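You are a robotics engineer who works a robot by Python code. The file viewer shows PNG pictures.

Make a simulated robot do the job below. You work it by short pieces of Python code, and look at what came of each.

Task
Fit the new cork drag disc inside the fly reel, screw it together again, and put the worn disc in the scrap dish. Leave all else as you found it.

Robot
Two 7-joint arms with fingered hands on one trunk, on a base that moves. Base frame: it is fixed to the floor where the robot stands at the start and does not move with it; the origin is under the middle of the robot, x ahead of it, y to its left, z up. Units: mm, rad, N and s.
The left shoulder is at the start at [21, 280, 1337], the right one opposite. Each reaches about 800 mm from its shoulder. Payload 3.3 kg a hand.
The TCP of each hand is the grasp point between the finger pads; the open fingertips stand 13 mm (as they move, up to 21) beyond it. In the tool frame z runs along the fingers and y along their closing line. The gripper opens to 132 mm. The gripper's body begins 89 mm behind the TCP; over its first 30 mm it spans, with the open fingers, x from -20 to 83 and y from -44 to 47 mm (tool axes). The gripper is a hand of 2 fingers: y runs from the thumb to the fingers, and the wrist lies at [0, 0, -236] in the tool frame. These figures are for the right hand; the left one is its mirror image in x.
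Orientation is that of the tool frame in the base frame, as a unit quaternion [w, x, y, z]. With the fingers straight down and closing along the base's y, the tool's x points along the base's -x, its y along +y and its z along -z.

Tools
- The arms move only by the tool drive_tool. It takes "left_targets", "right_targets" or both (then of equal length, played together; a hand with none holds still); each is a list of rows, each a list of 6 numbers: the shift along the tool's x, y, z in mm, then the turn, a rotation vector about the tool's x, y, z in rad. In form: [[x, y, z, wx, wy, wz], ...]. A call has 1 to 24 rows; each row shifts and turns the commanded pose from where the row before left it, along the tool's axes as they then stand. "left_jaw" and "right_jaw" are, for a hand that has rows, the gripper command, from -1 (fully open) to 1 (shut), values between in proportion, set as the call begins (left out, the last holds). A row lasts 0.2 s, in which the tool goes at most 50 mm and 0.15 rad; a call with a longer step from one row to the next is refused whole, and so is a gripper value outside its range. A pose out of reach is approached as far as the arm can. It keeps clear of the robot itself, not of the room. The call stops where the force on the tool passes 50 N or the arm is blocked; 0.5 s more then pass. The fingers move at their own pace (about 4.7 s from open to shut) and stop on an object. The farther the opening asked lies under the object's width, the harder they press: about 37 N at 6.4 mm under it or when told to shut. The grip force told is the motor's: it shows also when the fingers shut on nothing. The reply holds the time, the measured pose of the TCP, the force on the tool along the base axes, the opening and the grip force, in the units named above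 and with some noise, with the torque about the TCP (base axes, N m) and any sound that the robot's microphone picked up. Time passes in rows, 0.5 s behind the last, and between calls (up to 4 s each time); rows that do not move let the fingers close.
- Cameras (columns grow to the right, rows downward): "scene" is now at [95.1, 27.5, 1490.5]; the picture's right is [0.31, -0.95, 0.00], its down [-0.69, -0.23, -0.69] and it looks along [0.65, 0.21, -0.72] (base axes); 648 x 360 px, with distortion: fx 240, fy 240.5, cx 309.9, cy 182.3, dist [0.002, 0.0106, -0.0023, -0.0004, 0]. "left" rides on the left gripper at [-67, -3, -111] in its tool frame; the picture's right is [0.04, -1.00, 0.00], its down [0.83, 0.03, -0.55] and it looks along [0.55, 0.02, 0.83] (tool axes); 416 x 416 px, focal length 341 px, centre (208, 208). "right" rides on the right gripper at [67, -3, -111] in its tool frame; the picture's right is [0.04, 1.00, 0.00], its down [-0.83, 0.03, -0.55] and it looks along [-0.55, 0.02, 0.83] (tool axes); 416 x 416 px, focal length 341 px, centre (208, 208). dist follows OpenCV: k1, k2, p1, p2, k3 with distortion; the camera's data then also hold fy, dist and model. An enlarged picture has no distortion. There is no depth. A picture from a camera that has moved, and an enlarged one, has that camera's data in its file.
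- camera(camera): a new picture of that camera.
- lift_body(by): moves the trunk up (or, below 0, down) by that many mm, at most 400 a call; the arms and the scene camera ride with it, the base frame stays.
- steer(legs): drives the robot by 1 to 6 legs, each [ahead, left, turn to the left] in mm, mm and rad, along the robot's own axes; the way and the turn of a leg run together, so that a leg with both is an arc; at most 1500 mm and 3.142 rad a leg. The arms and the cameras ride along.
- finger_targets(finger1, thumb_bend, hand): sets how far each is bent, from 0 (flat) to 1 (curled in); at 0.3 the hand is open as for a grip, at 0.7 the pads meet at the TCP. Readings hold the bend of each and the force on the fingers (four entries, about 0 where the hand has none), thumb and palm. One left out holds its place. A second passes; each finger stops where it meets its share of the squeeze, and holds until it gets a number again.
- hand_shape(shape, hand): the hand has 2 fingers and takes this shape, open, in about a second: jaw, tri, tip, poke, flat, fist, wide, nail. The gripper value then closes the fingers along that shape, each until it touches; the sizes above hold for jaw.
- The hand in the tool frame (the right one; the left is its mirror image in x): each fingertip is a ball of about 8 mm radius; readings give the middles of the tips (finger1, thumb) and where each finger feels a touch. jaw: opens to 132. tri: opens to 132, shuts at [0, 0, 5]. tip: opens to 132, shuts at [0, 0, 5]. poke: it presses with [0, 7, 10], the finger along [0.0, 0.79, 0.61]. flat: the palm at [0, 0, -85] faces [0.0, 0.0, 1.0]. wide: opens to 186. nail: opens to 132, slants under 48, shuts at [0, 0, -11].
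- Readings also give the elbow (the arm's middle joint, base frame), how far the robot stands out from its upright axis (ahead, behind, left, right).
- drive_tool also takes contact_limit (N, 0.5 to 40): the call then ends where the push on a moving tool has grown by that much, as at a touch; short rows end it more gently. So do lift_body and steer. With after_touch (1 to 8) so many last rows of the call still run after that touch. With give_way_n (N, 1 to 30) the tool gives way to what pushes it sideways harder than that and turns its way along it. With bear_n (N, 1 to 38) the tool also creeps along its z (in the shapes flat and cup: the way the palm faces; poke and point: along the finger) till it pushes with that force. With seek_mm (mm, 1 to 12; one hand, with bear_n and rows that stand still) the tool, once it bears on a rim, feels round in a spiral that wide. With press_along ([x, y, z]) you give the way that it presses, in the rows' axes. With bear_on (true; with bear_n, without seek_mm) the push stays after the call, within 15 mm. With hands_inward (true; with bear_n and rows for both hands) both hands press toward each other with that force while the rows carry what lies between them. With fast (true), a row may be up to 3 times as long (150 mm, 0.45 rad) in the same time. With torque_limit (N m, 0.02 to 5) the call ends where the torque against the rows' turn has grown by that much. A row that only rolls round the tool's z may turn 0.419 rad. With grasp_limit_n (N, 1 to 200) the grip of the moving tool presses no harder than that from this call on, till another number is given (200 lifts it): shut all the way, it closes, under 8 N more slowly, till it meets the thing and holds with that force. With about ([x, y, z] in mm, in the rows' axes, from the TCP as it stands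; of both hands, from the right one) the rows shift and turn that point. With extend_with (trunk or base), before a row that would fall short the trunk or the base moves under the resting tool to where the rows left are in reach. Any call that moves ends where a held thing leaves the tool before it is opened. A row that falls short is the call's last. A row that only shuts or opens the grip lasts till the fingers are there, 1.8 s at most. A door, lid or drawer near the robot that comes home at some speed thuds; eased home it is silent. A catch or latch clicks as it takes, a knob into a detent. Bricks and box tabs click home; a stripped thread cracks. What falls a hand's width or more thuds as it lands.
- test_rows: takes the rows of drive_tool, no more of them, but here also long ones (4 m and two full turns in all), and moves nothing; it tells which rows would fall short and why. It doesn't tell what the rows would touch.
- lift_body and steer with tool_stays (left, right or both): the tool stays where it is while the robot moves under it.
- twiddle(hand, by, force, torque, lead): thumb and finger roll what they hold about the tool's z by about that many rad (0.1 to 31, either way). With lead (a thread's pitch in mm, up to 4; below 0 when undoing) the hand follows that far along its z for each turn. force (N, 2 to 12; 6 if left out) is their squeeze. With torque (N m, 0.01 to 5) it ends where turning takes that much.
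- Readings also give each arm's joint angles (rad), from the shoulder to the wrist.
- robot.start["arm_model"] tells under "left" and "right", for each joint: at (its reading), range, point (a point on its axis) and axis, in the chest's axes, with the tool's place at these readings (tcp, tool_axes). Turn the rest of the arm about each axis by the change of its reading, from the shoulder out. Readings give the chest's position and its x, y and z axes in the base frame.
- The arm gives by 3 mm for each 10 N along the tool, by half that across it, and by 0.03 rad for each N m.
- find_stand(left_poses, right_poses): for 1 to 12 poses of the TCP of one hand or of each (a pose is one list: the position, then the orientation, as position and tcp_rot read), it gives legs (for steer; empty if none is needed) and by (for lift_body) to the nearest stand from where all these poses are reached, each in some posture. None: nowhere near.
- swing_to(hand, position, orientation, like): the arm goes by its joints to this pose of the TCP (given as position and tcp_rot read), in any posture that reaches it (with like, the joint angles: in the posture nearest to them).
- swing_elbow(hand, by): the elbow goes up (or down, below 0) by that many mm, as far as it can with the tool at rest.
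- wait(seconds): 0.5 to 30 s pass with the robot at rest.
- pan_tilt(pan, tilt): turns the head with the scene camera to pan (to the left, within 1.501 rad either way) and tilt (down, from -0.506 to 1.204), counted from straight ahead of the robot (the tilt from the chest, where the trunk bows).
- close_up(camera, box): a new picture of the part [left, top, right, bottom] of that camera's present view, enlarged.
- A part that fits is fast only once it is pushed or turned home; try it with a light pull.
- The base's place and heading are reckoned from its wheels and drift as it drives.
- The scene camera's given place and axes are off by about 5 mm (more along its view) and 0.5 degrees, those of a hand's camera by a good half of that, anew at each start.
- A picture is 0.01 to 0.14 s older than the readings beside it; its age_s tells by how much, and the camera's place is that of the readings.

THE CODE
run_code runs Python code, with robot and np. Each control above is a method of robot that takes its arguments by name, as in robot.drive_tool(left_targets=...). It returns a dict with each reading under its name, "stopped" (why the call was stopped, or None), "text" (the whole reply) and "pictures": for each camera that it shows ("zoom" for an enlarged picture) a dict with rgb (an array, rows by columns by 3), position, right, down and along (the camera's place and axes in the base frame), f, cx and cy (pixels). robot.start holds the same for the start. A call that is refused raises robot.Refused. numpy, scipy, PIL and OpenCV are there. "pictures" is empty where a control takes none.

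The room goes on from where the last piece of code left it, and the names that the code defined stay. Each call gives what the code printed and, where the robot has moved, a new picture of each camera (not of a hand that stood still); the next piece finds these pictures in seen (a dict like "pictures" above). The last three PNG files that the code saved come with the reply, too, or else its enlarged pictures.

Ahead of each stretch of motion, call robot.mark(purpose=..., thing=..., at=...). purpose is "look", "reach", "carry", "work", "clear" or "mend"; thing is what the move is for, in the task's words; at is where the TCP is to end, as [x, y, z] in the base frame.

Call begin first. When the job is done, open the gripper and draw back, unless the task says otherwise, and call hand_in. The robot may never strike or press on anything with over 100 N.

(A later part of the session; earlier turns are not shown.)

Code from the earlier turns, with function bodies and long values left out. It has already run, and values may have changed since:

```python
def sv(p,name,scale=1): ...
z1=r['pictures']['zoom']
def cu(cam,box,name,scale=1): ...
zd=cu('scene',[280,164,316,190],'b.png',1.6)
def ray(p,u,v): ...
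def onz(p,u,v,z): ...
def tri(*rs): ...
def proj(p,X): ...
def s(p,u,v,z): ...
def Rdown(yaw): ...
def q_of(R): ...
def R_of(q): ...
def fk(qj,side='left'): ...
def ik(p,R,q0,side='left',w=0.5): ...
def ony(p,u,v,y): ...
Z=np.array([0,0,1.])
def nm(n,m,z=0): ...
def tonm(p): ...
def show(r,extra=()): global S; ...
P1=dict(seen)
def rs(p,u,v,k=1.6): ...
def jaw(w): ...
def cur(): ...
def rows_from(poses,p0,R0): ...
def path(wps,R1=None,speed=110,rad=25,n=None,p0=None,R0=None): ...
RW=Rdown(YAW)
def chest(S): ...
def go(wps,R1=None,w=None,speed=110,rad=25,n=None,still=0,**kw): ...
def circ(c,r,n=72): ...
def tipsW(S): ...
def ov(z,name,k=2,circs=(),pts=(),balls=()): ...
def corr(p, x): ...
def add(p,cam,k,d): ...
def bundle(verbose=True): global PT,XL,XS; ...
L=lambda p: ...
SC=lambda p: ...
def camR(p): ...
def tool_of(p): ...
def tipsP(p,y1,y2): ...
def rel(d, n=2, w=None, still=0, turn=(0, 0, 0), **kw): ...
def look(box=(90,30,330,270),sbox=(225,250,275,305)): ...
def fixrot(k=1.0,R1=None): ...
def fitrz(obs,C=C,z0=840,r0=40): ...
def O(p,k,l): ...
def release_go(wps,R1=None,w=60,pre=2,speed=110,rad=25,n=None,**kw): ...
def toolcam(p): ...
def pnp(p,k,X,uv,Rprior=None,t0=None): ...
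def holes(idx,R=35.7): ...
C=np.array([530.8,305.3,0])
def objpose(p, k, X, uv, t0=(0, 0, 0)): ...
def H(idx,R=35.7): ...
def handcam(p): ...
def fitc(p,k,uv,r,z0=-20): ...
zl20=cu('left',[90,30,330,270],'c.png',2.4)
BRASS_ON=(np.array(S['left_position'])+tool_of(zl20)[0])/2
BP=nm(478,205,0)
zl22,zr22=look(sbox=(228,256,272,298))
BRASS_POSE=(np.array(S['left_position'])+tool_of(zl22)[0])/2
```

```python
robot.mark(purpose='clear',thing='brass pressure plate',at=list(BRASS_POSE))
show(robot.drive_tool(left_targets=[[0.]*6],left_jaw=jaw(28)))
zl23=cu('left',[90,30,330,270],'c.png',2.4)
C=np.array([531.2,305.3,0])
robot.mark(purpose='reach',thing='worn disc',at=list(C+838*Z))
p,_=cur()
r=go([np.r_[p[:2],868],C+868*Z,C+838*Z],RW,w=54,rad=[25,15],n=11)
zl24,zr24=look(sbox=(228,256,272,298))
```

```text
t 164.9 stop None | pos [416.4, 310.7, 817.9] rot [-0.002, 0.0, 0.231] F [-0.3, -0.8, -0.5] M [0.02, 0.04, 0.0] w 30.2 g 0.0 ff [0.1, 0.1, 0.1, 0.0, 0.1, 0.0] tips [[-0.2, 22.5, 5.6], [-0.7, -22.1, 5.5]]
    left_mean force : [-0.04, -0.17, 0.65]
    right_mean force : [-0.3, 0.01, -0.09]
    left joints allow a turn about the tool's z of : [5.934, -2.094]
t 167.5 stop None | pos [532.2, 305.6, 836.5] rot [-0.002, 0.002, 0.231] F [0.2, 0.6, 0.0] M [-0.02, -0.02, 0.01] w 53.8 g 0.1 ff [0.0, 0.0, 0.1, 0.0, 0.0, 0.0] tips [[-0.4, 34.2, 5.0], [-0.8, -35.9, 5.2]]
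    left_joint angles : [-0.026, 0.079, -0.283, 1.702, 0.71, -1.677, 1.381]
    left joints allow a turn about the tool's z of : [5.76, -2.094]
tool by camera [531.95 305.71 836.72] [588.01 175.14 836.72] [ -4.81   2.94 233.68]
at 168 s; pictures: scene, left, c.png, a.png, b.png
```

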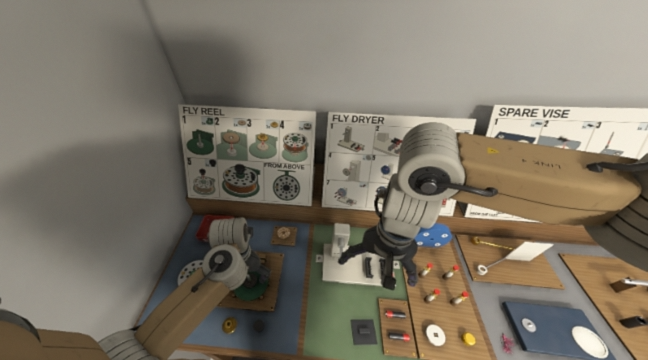

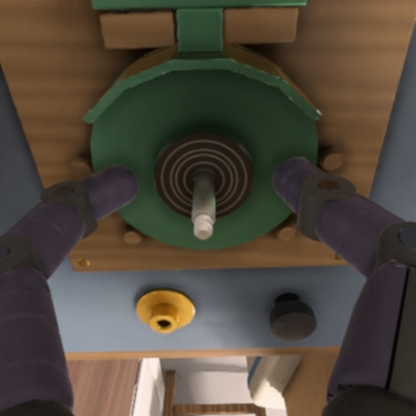

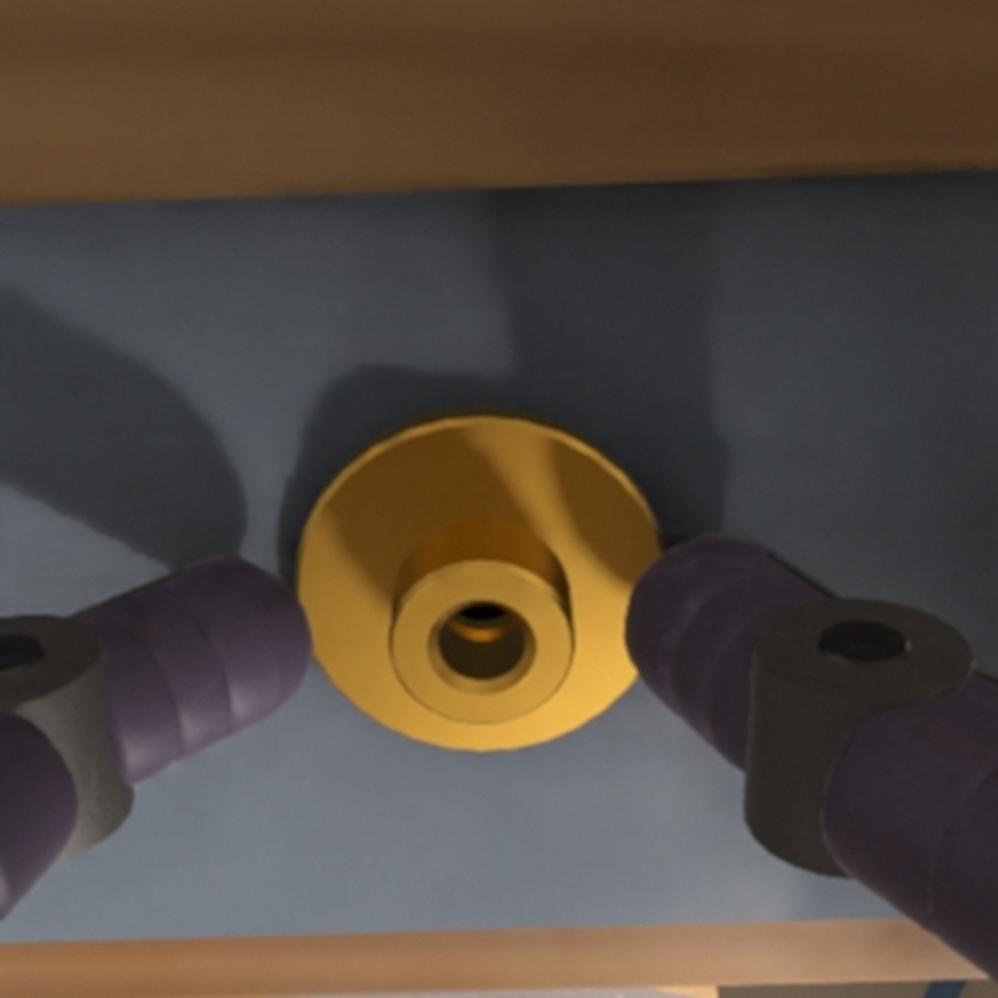

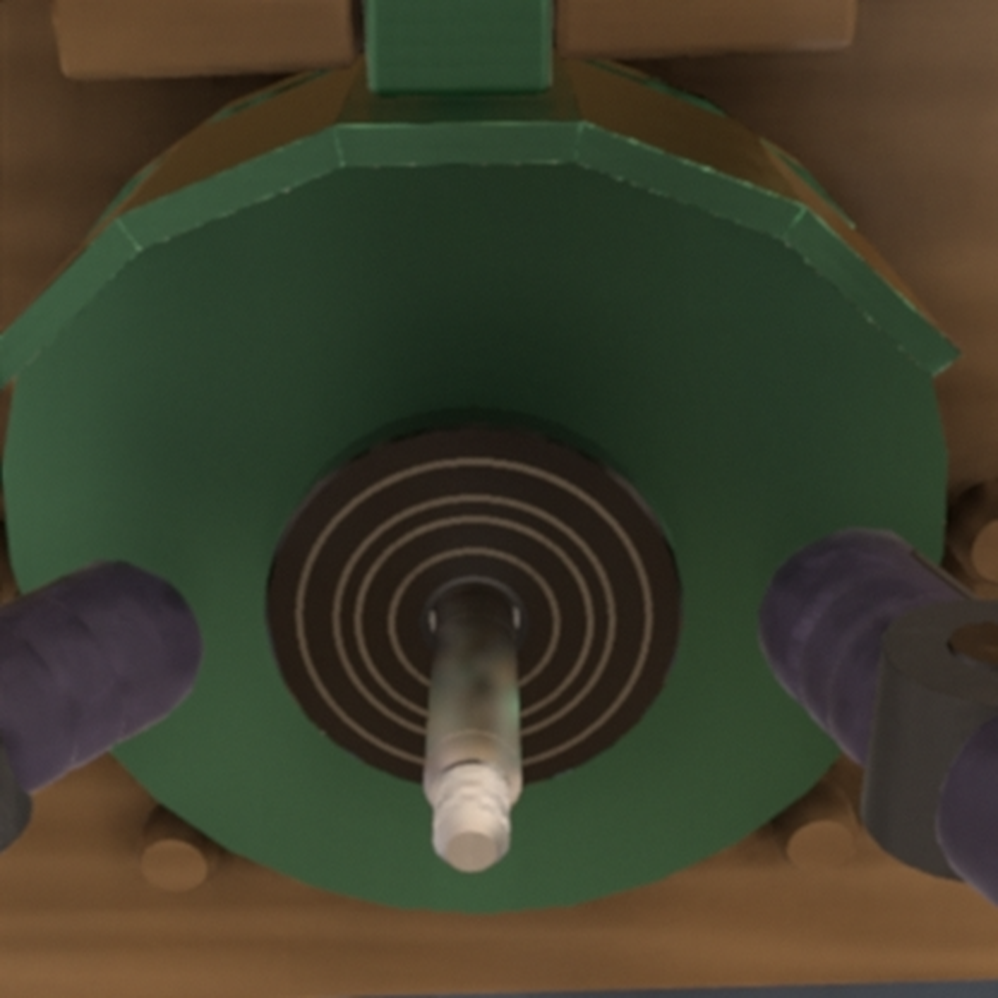

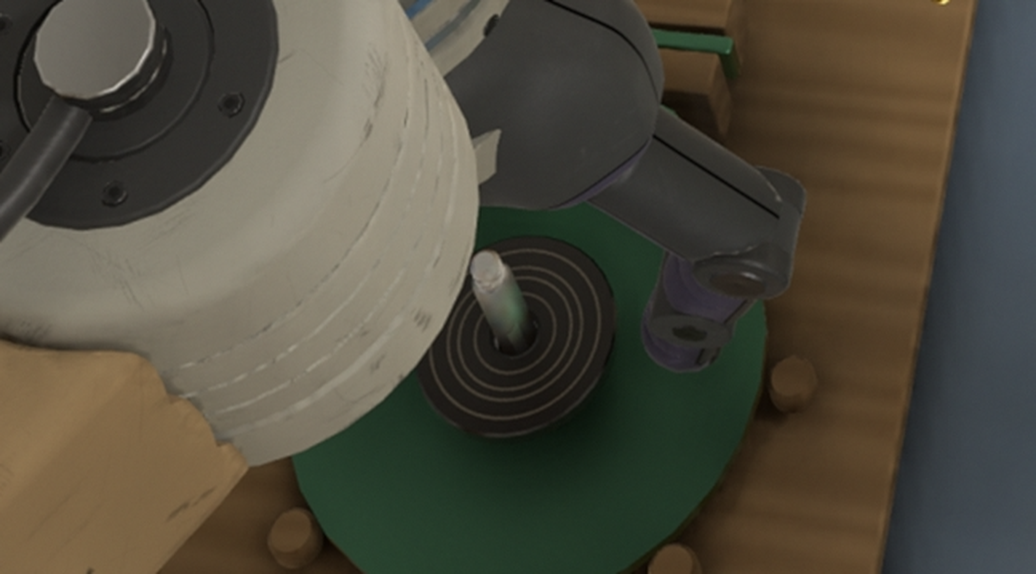

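```python
wd=[(266,605),(290,525),(345,463),(470,424),(590,452),(655,515),(683,600),(660,695),(590,757),(540,780),(410,779),(340,745),(285,680)]
for r_ in (20.3,20.6,21): print(r_,fitc(zl24,2.4,wd,r_,-8))
print('frame',fitc(zl24,2.4,[(3,470),(947,490),(480,912),(300,880),(670,870),(130,765),(820,770)],50.6,-25))
a=SC(zr22)
print(fitrz(O(a,1.6,[(417,350),(440,283),(535,235),(595,262),(616,322),(585,395),(500,433),(440,409)]),np.array([530.8,305.3,0])))
zz=cu('scene',[240,272,262,294],'a.png',1.6)
zn=cu('scene',[270,222,298,248],'b.png',1.6)
zdish=cu('scene',[190,208,242,248],'c.png',1.6)
```

```text
20.3 (array([-0.89, -0.06, -8.89]), np.float64(0.25861072671178675))
20.6 (array([ -1.88,   0.  , -10.7 ]), np.float64(0.2624325544744366))
21 (array([ -3.19,   0.09, -13.12]), np.float64(0.2675283083962512))
frame (array([ -2.31,   0.12, -26.79]), np.float64(0.46045460390642035))
(array([ 20.63, 824.9 ]), array([ 0.42,  0.4 , -0.26, -0.7 , -0.57, -0.02,  0.26,  0.44]))
at 168 s; pictures: a.png, b.png, c.png
```

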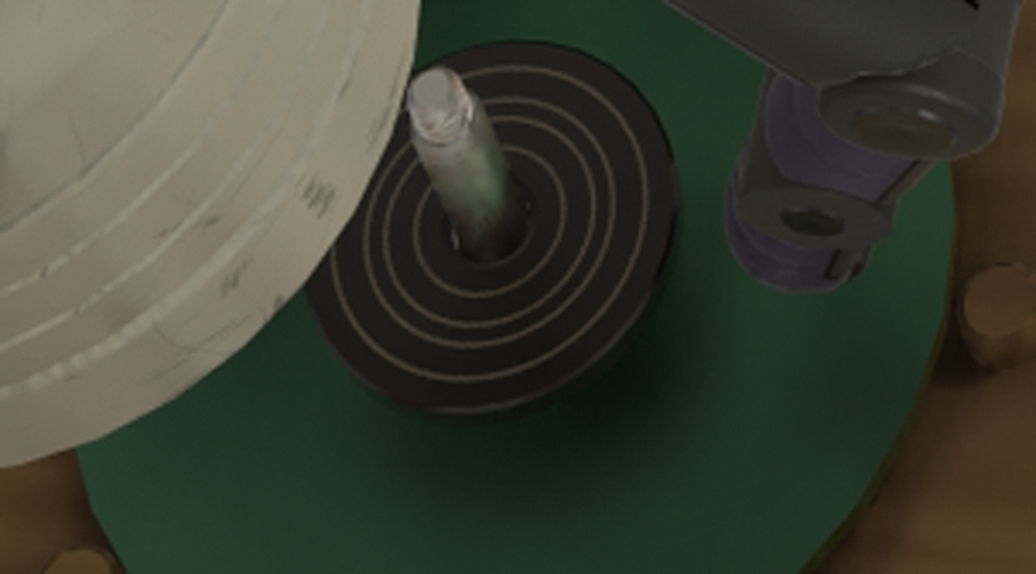

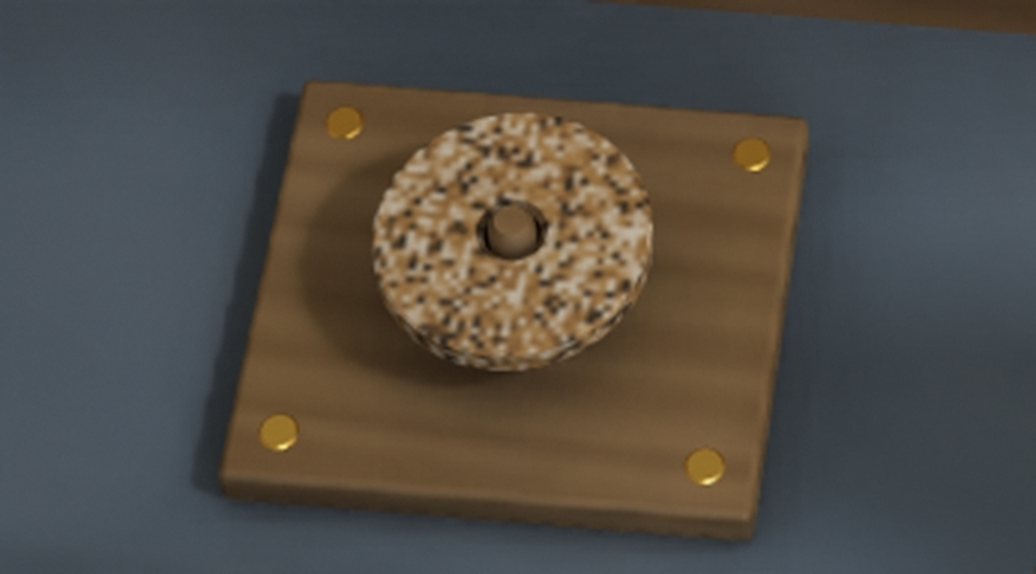

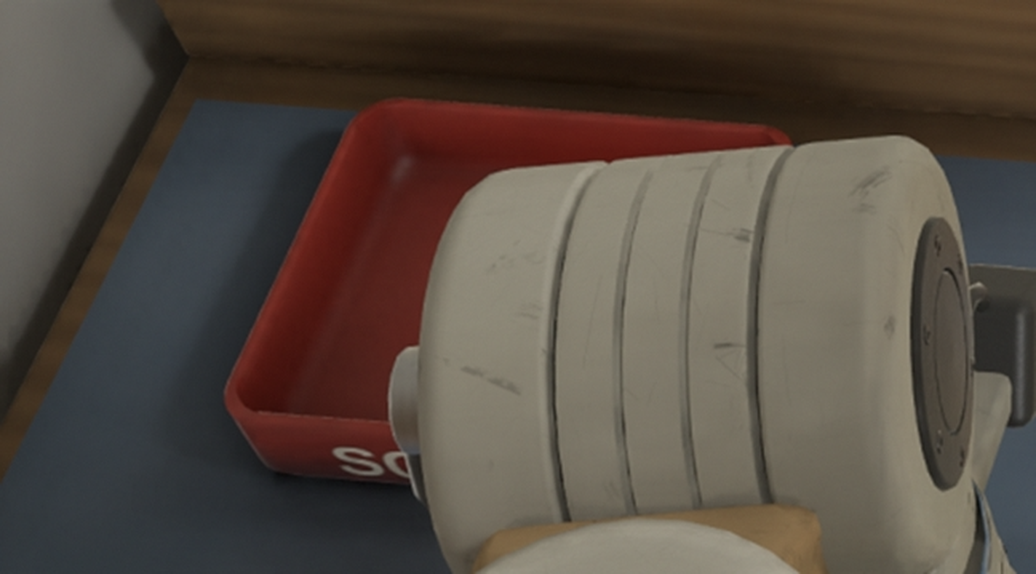

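```python
robot.mark(purpose='reach',thing='worn disc',at=list(C+830.3*Z))
r=rel((-1.2,0.1,-6.3),n=2,w=46)
r=show(robot.drive_tool(left_targets=[[0.]*6]*2,left_jaw=1.0,grasp_limit_n=5))
zl25,zr25=look(sbox=(228,256,272,298))
```

```text
t 168.4 stop None | pos [531.5, 305.6, 830.5] rot [-0.002, 0.0, 0.231] F [-0.4, 0.3, -0.4] M [-0.01, 0.03, 0.02] w 43.8 g 0.0 ff [0.7, 0.1, 0.0, 0.0, 0.4, 0.1] tips [[0.1, 26.8, 4.4], [-0.3, -30.2, 4.4]]
    left_touch : [[0.2, 20.5, 4.1], [0.6, -22.1, 5.2]]
    left joints allow a turn about the tool's z of : [5.934, -2.094]
t 169.5 stop None | pos [531.6, 305.4, 830.6] rot [-0.002, 0.0, 0.231] F [-0.1, -0.7, -0.2] M [0.0, 0.0, -0.01] w 38.2 g 3.4 ff [2.5, 0.1, 0.1, 0.0, 2.9, 0.1] tips [[0.5, 27.6, 5.1], [-0.3, -27.1, 5.3]]
    left_mean force : [0.15, -0.67, 0.08]
    left_touch : [[-0.6, 21.4, 4.8], [0.5, -20.4, 4.2]]
    right_mean force : [-0.25, -0.17, 0.04]
    left joints allow a turn about the tool's z of : [5.934, -2.094]
tool by camera [531.25 304.98 830.67] [587.16 174.59 830.67] [ -2.78   0.9  233.39]
at 170 s; pictures: scene, left, a.png, b.png
```

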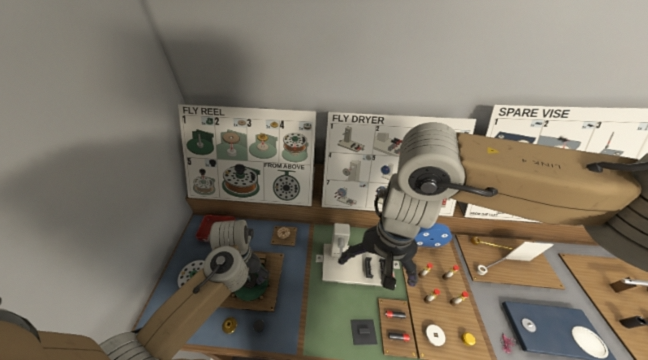

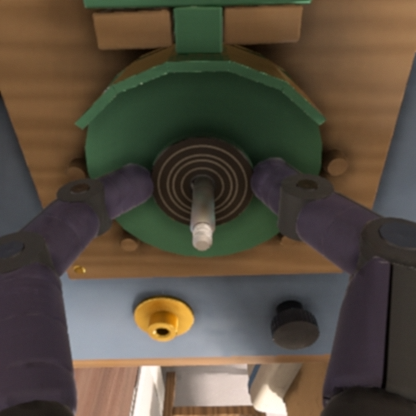

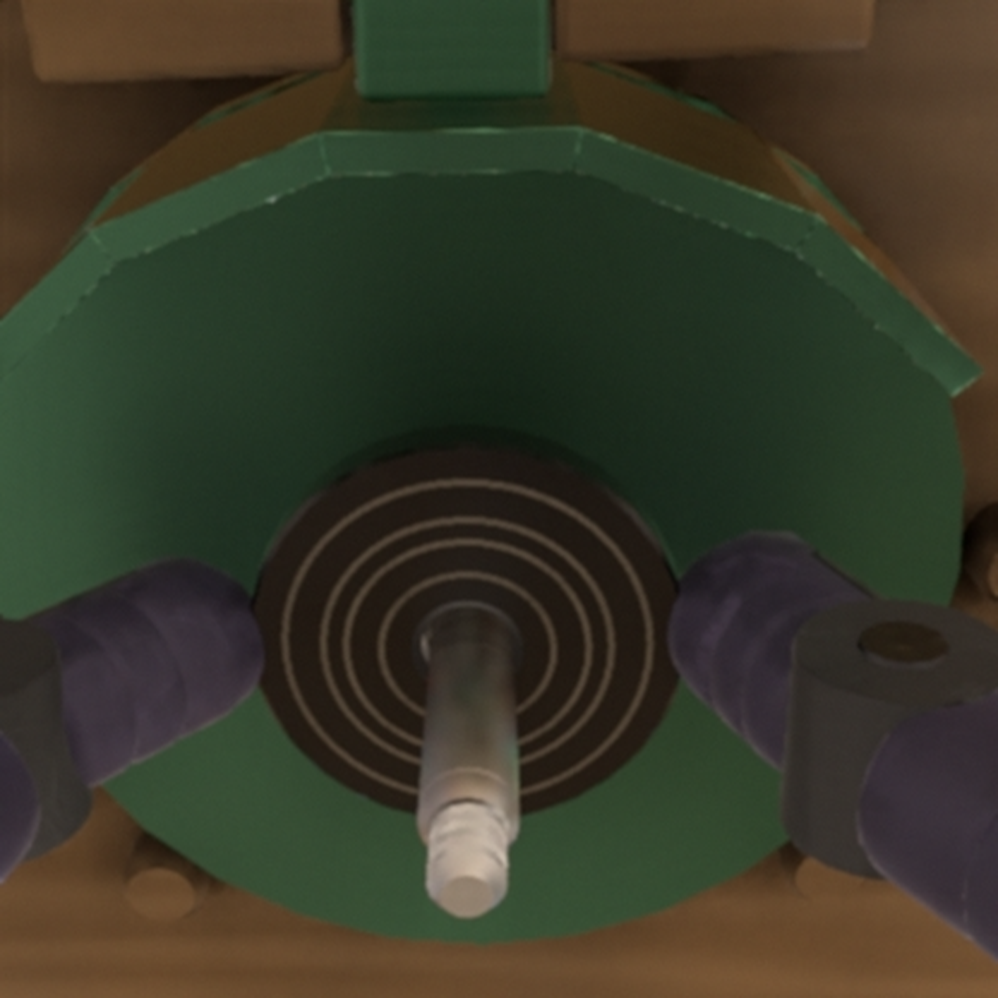

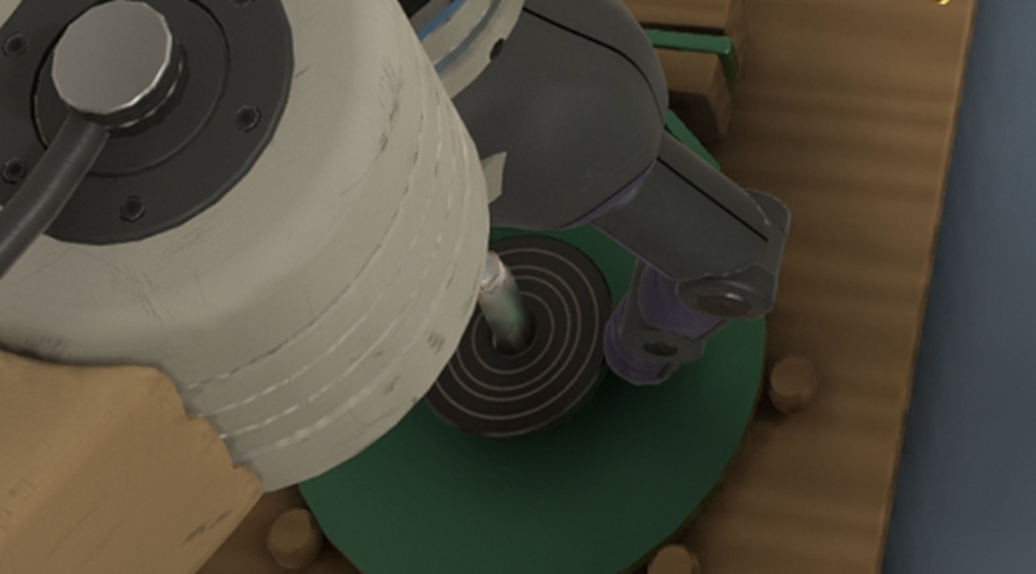

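```python
DISC_ON=(np.array(S['left_position'])+tool_of(zl25)[0])/2
robot.mark(purpose='carry',thing='worn disc (off the spindle)',at=list(DISC_ON+52*Z))
r=rel((0,0,52),n=10)
zl26,zr26=look(sbox=(228,256,272,298))
a=SC(zdish)
fl=tri(rs(a,230,408),ray(L(P1['left']),25,130)); print(fl,tonm(fl[0]))
zrim=fl[0][2]
for uv in [(228,400),(375,100),(785,132)]: print(tonm(onz(a,uv[0]/1.6,uv[1]/1.6,zrim)))
print(tonm(onz(L(P1['left']),181,85,zrim)),tonm(onz(a,272/1.6,472/1.6,800.5)),'backboard',tonm(onz(a,190/1.6,56/1.6,800.5)),tonm(onz(a,1000/1.6,112/1.6,800.5)))
```

```text
t 171.8 stop None | pos [530.8, 306.0, 883.1] rot [0.0, -0.002, 0.231] F [0.7, 0.3, 0.0] M [-0.04, -0.01, -0.01] w 38.6 g 4.8 ff [4.4, 0.0, 0.0, 0.0, 4.4, 0.1] tips [[0.5, 27.6, 5.1], [-0.1, -26.1, 4.3]]
    left_touch : [[-0.5, 21.9, 4.9], [1.0, -20.9, 4.8]]
    left joints allow a turn about the tool's z of : [4.712, -1.745]
tool by camera [530.75 305.78 880.71] [586.87 175.48 880.71] [ -2.81  -0.03 233.48]
(array([603.87, 535.84, 827.75]), [1.6827703766058424, 1.6827703766059479]) [710.94 382.55 827.75]
[713.5  385.76 827.75]
[797.11 383.57 827.75]
[795.98 281.5  827.75]
[709.83 279.64 827.75] [710.95 383.66 800.5 ] backboard [825.02 451.31 800.5 ] [824.76 240.81 800.5 ]
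at 172 s; pictures: scene, left, a.png, b.png
```

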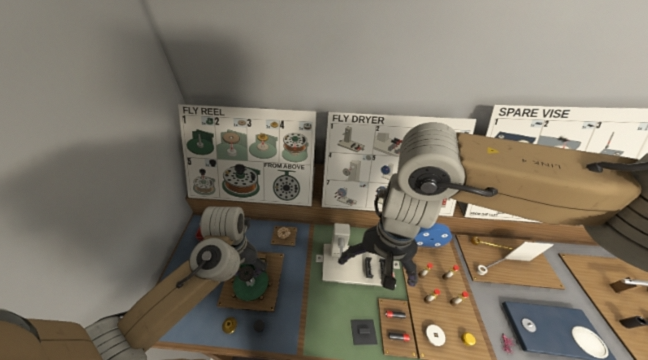

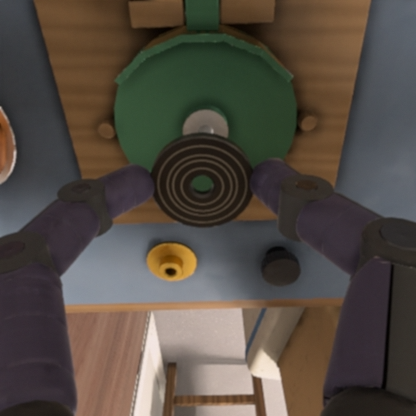

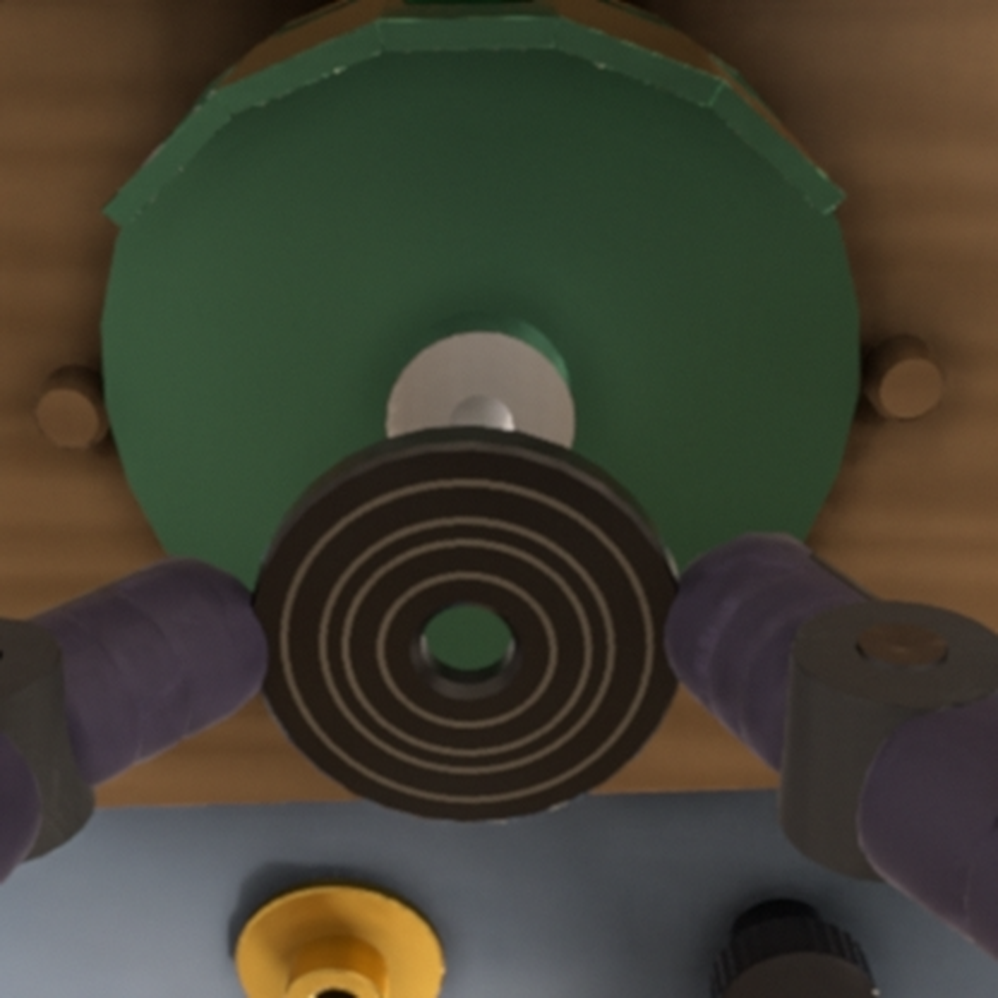

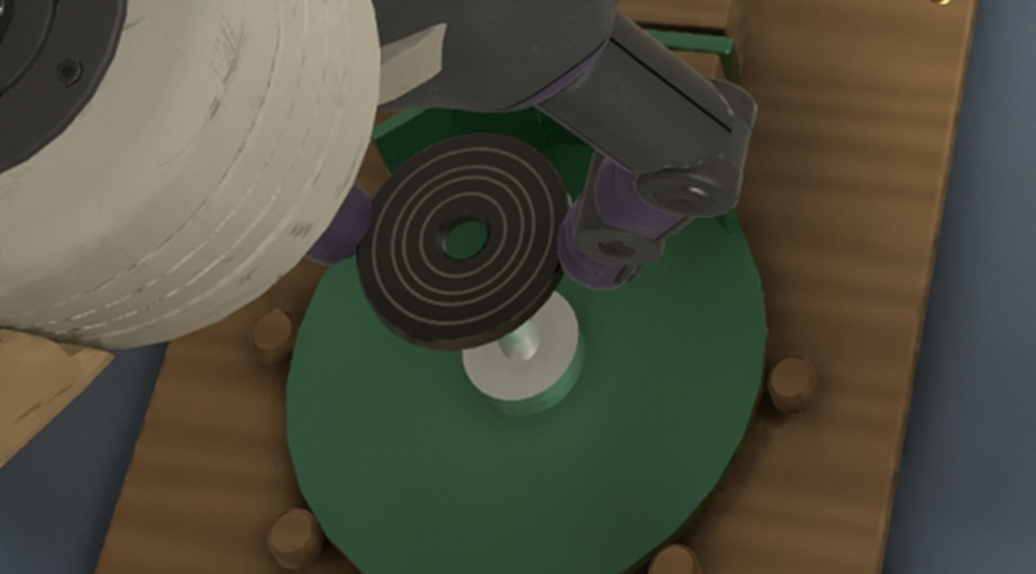

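```python
zcard=cu('scene',[165,90,335,250],'a.png',1.6)
```

```text
at 172 s; pictures: a.png
```

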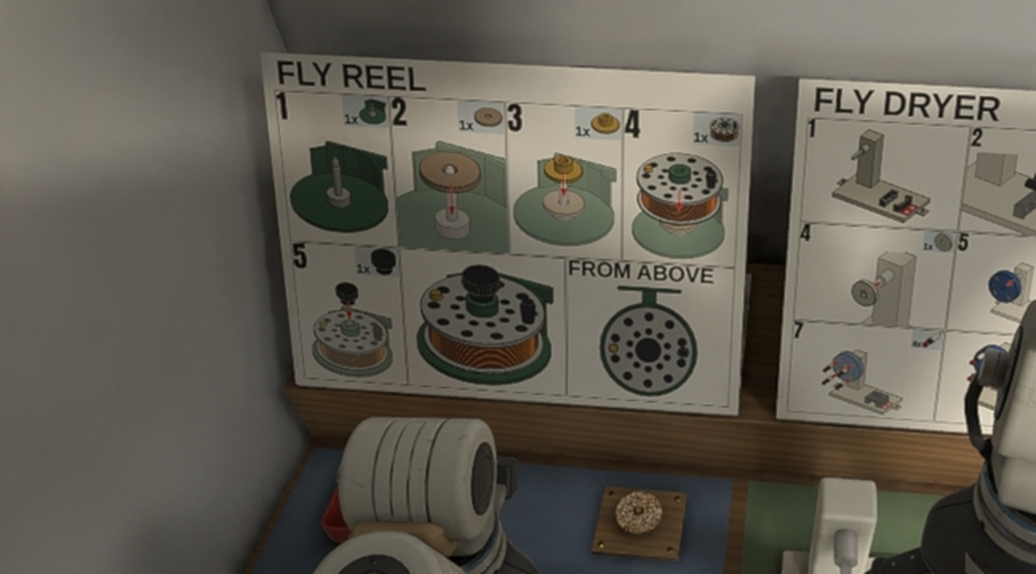

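```python
a=SC(zcard); b=SC(z1)
for n_,u1,u2 in [('TL',(122,26),(262,53)),('TR',(523,41),(754,76)),('BL',(141,312),(297,383)),('BR',(506,329),(738,413)),('shelf corner',(131,317),(285,392))]:
    x=tri(ray(b,*u1),rs(a,*u2)); print(n_,tonm(x[0]),x[1])
a=SC(zn)
x=tri(rs(SC(zd),496,254),rs(a,512,231)); print('disc',x,tonm(x[0]))
print('screws',tri(rs(SC(zd),297,419),rs(a,279,432)),tri(rs(SC(zd),693,224),rs(a,751,155)))
scr=[onz(a,u/1.6,v/1.6,809.5) for u,v in [(279,432),(751,155),(344,122),(705,466)]]; cc=np.mean(scr,0); print('board centre',cc,tonm(cc),[tonm(s_) for s_ in scr])
print(fitrz(O(a,1.6,[(372,245),(405,160),(520,113),(610,143),(653,225),(620,318),(505,360),(410,325)]),cc,825,21))
```

```text
TL [ 973.87  436.58 1146.55] [0.7646891334283582, 0.764689133428377]
TR [ 965.97   17.01 1150.33] [0.6913316798057363, 0.6913316798057643]
BL [831.24 441.99 880.72] [0.5388309590089556, 0.5388309590088722]
BR [816.94  16.97 896.78] [0.11622505797154835, 0.11622505797149829]
shelf corner [818.   447.73 883.04] [1.1896296060801361, 1.1896296060799043]
disc (array([707.86, 272.85, 824.17]), [0.21870224634692237, 0.21870224634698462]) [751.64 102.69 824.17]
screws (array([674.24, 298.1 , 807.5 ]), [0.09075697737987445, 0.0907569773798659]) (array([740.29, 247.23, 808.99]), [0.2127766858883748, 0.2127766858883771])
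board centre [706.69 272.45 809.5 ] [750.41 102.57 809.5 ] [array([723.64, 134.67, 809.5 ]), array([777.02,  70.45, 809.5 ]), array([777.83, 134.39, 809.5 ]), array([723.16,  70.76, 809.5 ])]
(array([ 21.27, 825.19]), array([-0.31,  0.33,  0.13, -0.17, -0.23,  0.8 , -0.08, -0.46]))
at 172 s; pictures: none, as the robot has not moved
```

```python
q=handcam(zl26)
def onn(p,u,v,n):
    o,d=ray(p,u,v); return o+d*(n-o[0])/d[0]
print('DIP thumb',onn(q,903/2.4,645/2.4,10.5),onn(q,792/2.4,655/2.4,10))
DP=nm(750,332,0)
robot.mark(purpose='carry',thing='worn disc (to the scrap dish)',at=list(DP+822*Z))
p,_=cur()
r=go([DP+886*Z,DP+846*Z],RW,rad=35,n=12)
zl27,zr27=look(box=(20,0,396,376),sbox=(190,205,250,250))
```

```text
DIP thumb [ 10.5 -33.7  19. ] [ 10.   -25.27  18.94]
t 175.2 stop None | pos [651.9, 494.8, 845.0] rot [0.002, 0.0, 0.243] F [0.6, -0.3, -0.1] M [-0.01, 0.01, 0.01] w 38.6 g 5.0 ff [4.5, 0.0, 0.1, 0.1, 4.4, 0.0] tips [[0.5, 27.6, 5.1], [-0.1, -26.1, 4.3]]
    left_touch : [[0.5, 22.0, 4.6], [0.9, -19.9, 4.1]]
    left_joint angles : [0.52, 0.154, 0.344, 0.951, 0.473, -1.475, 0.965]
    left joints allow a turn about the tool's z of : [6.283, -4.014]
tool by camera [652.82 495.81 844.66] [749.37 332.33 844.66] [  2.17  -0.42 240.28]
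at 175 s; pictures: scene, left, a.png, b.png
```

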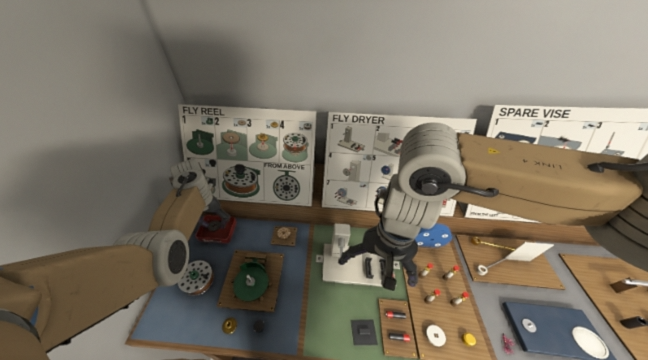

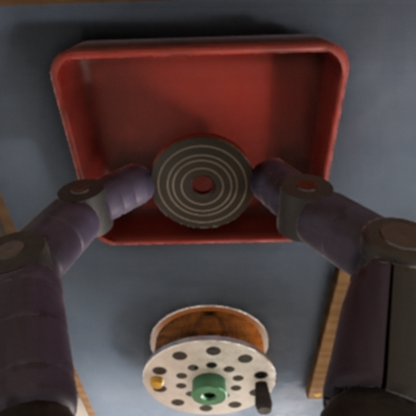

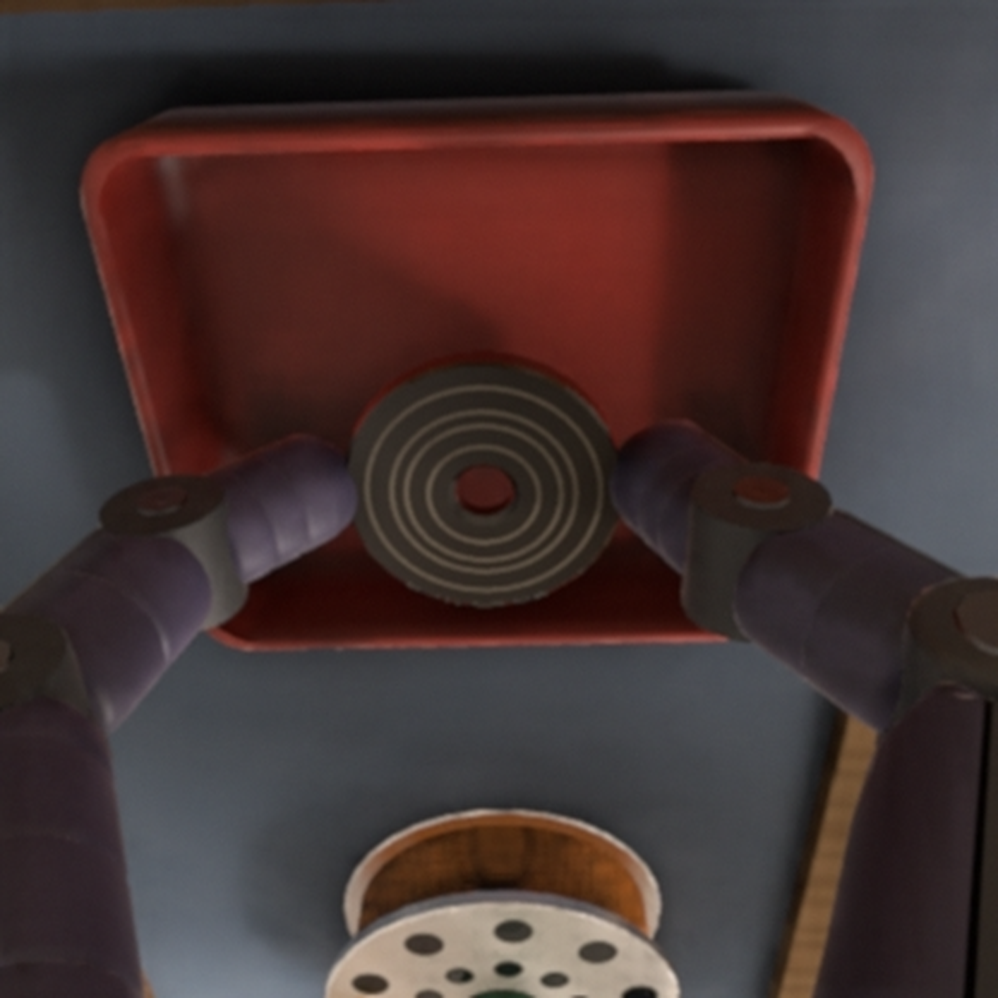

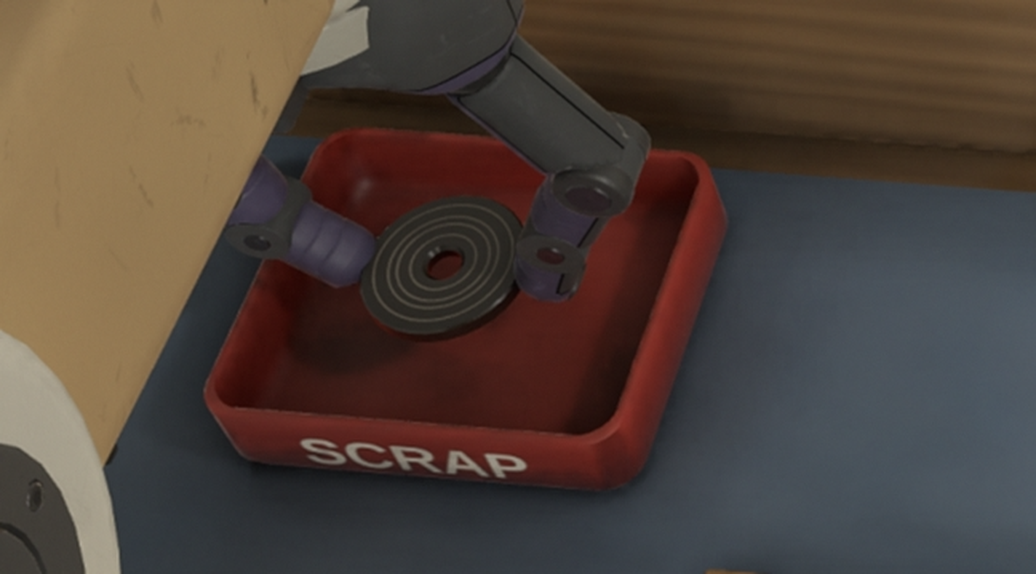

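```python
r=rel((0,1,-24.5),n=5,contact_limit=3)
robot.mark(purpose='clear',thing='worn disc',at=list(DP+850*Z))
show(robot.drive_tool(left_targets=[[0.]*6],left_jaw=jaw(47)))
zl28,zr28=look(box=(20,0,396,376),sbox=(190,205,250,250))
```

```text
t 176.8 stop None | pos [652.3, 496.3, 820.8] rot [0.0, 0.004, 0.241] F [-1.1, 0.2, 0.9] M [-0.04, 0.0, -0.01] w 38.6 g 4.8 ff [4.4, 0.0, 0.0, 0.0, 4.4, 0.0] tips [[0.5, 27.6, 5.1], [-0.1, -26.1, 4.3]]
    left_touch : [[0.2, 20.9, 5.6], [1.0, -20.2, 3.6]]
    left joints allow a turn about the tool's z of : [5.585, -2.793]
t 177.8 stop None | pos [652.2, 496.2, 821.0] rot [0.0, 0.004, 0.241] F [-0.9, -0.1, 0.7] M [0.0, 0.02, 0.01] w 46.0 g 0.0 ff [0.3, 0.0, 0.0, 0.0, 0.1, 0.1] tips [[0.2, 31.5, 4.5], [-0.6, -31.3, 4.4]]
    left_mean force : [0.1, -0.06, 0.15]
    left_touch : [[0.1, 52.0, -6.2], None]
    right_mean force : [0.2, 0.4, 0.19]
    left joints allow a turn about the tool's z of : [5.585, -2.793]
tool by camera [653.2  496.33 821.45] [749.86 332.75 821.45] [  0.06   3.74 241.51]
at 178 s; pictures: scene, left, a.png, b.png
```

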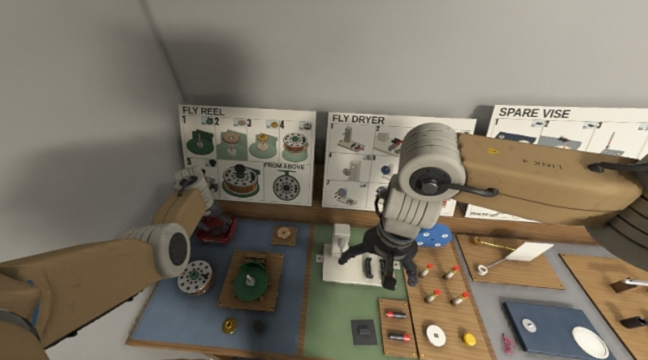

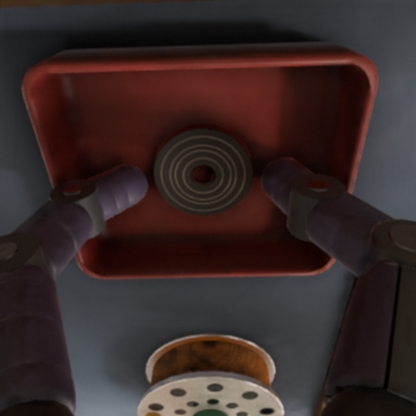

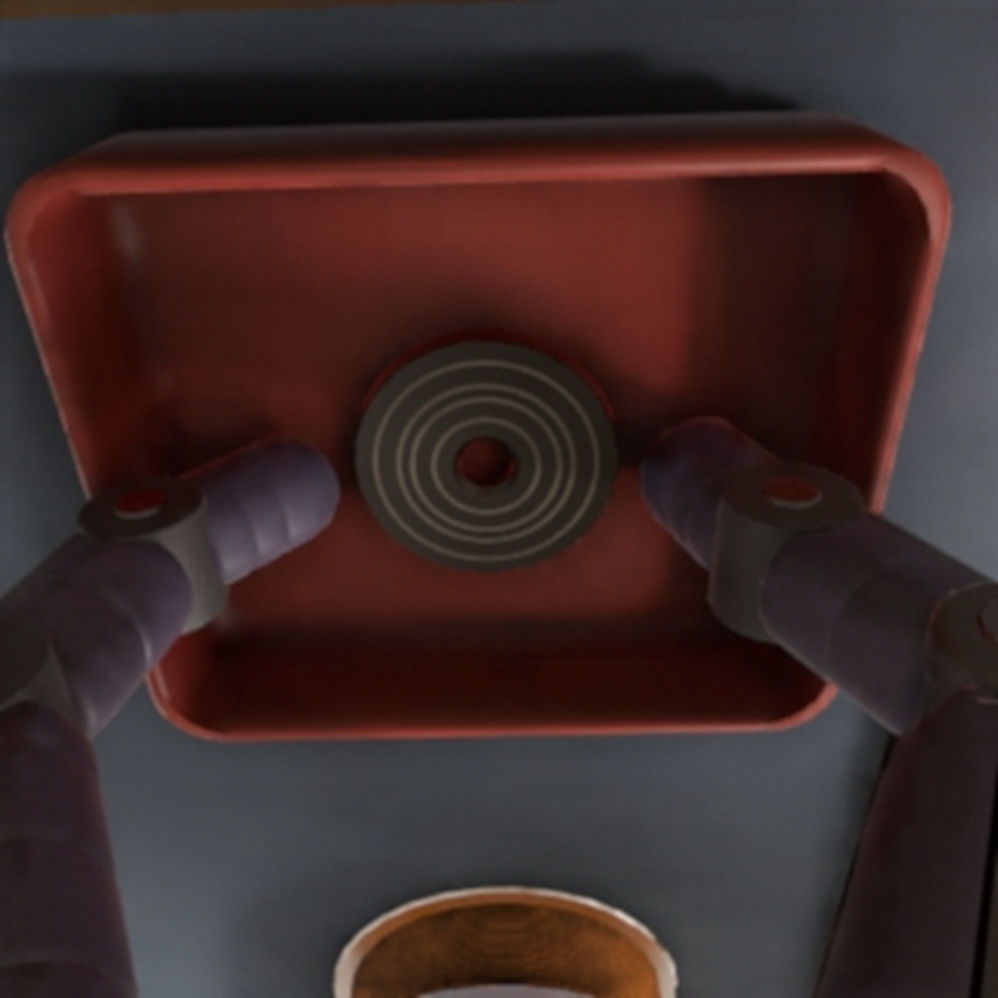

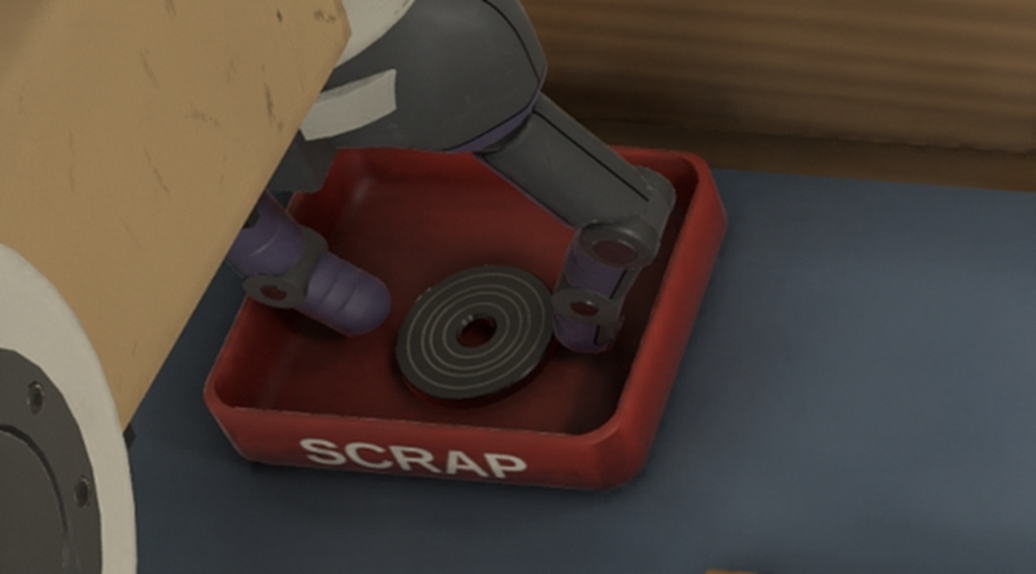

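```python
r=rel((0,-1.5,22),n=2)
ND=nm(750.7,102.6,0)
robot.mark(purpose='reach',thing='new cork drag disc',at=list(ND+838*Z))
p,_=cur()
r=go([np.r_[p[:2],864],ND+864*Z,ND+838*Z],RW,w=56,rad=[10,25],n=11)
zl29,zr29=look(sbox=(264,216,304,250))
```

```text
t 178.7 stop None | pos [652.4, 495.8, 843.0] rot [0.0, 0.002, 0.241] F [-1.1, 0.4, 0.2] M [0.0, -0.01, 0.02] w 46.3 g 0.1 ff [0.0, 0.1, 0.0, 0.0, 0.0, 0.0] tips [[0.2, 31.5, 4.5], [-0.6, -31.3, 4.4]]
    left joints allow a turn about the tool's z of : [6.283, -4.014]
t 181.9 stop None | pos [707.5, 272.4, 837.2] rot [0.002, 0.004, 0.231] F [-0.7, -0.5, -0.1] M [0.01, 0.0, 0.0] w 55.6 g 0.0 ff [0.1, 0.0, 0.0, 0.1, 0.1, 0.0] tips [[-0.5, 35.7, 4.8], [0.2, -36.8, 5.5]]
    left_joint angles : [0.689, -0.171, 0.023, 0.646, 0.578, -1.297, 1.333]
    left joints allow a turn about the tool's z of : [5.76, -1.92]
tool by camera [706.01 271.63 836.15] [749.56 101.92 836.15] [ -1.28   3.72 233.14]
at 182 s; pictures: scene, left, a.png, b.png
```

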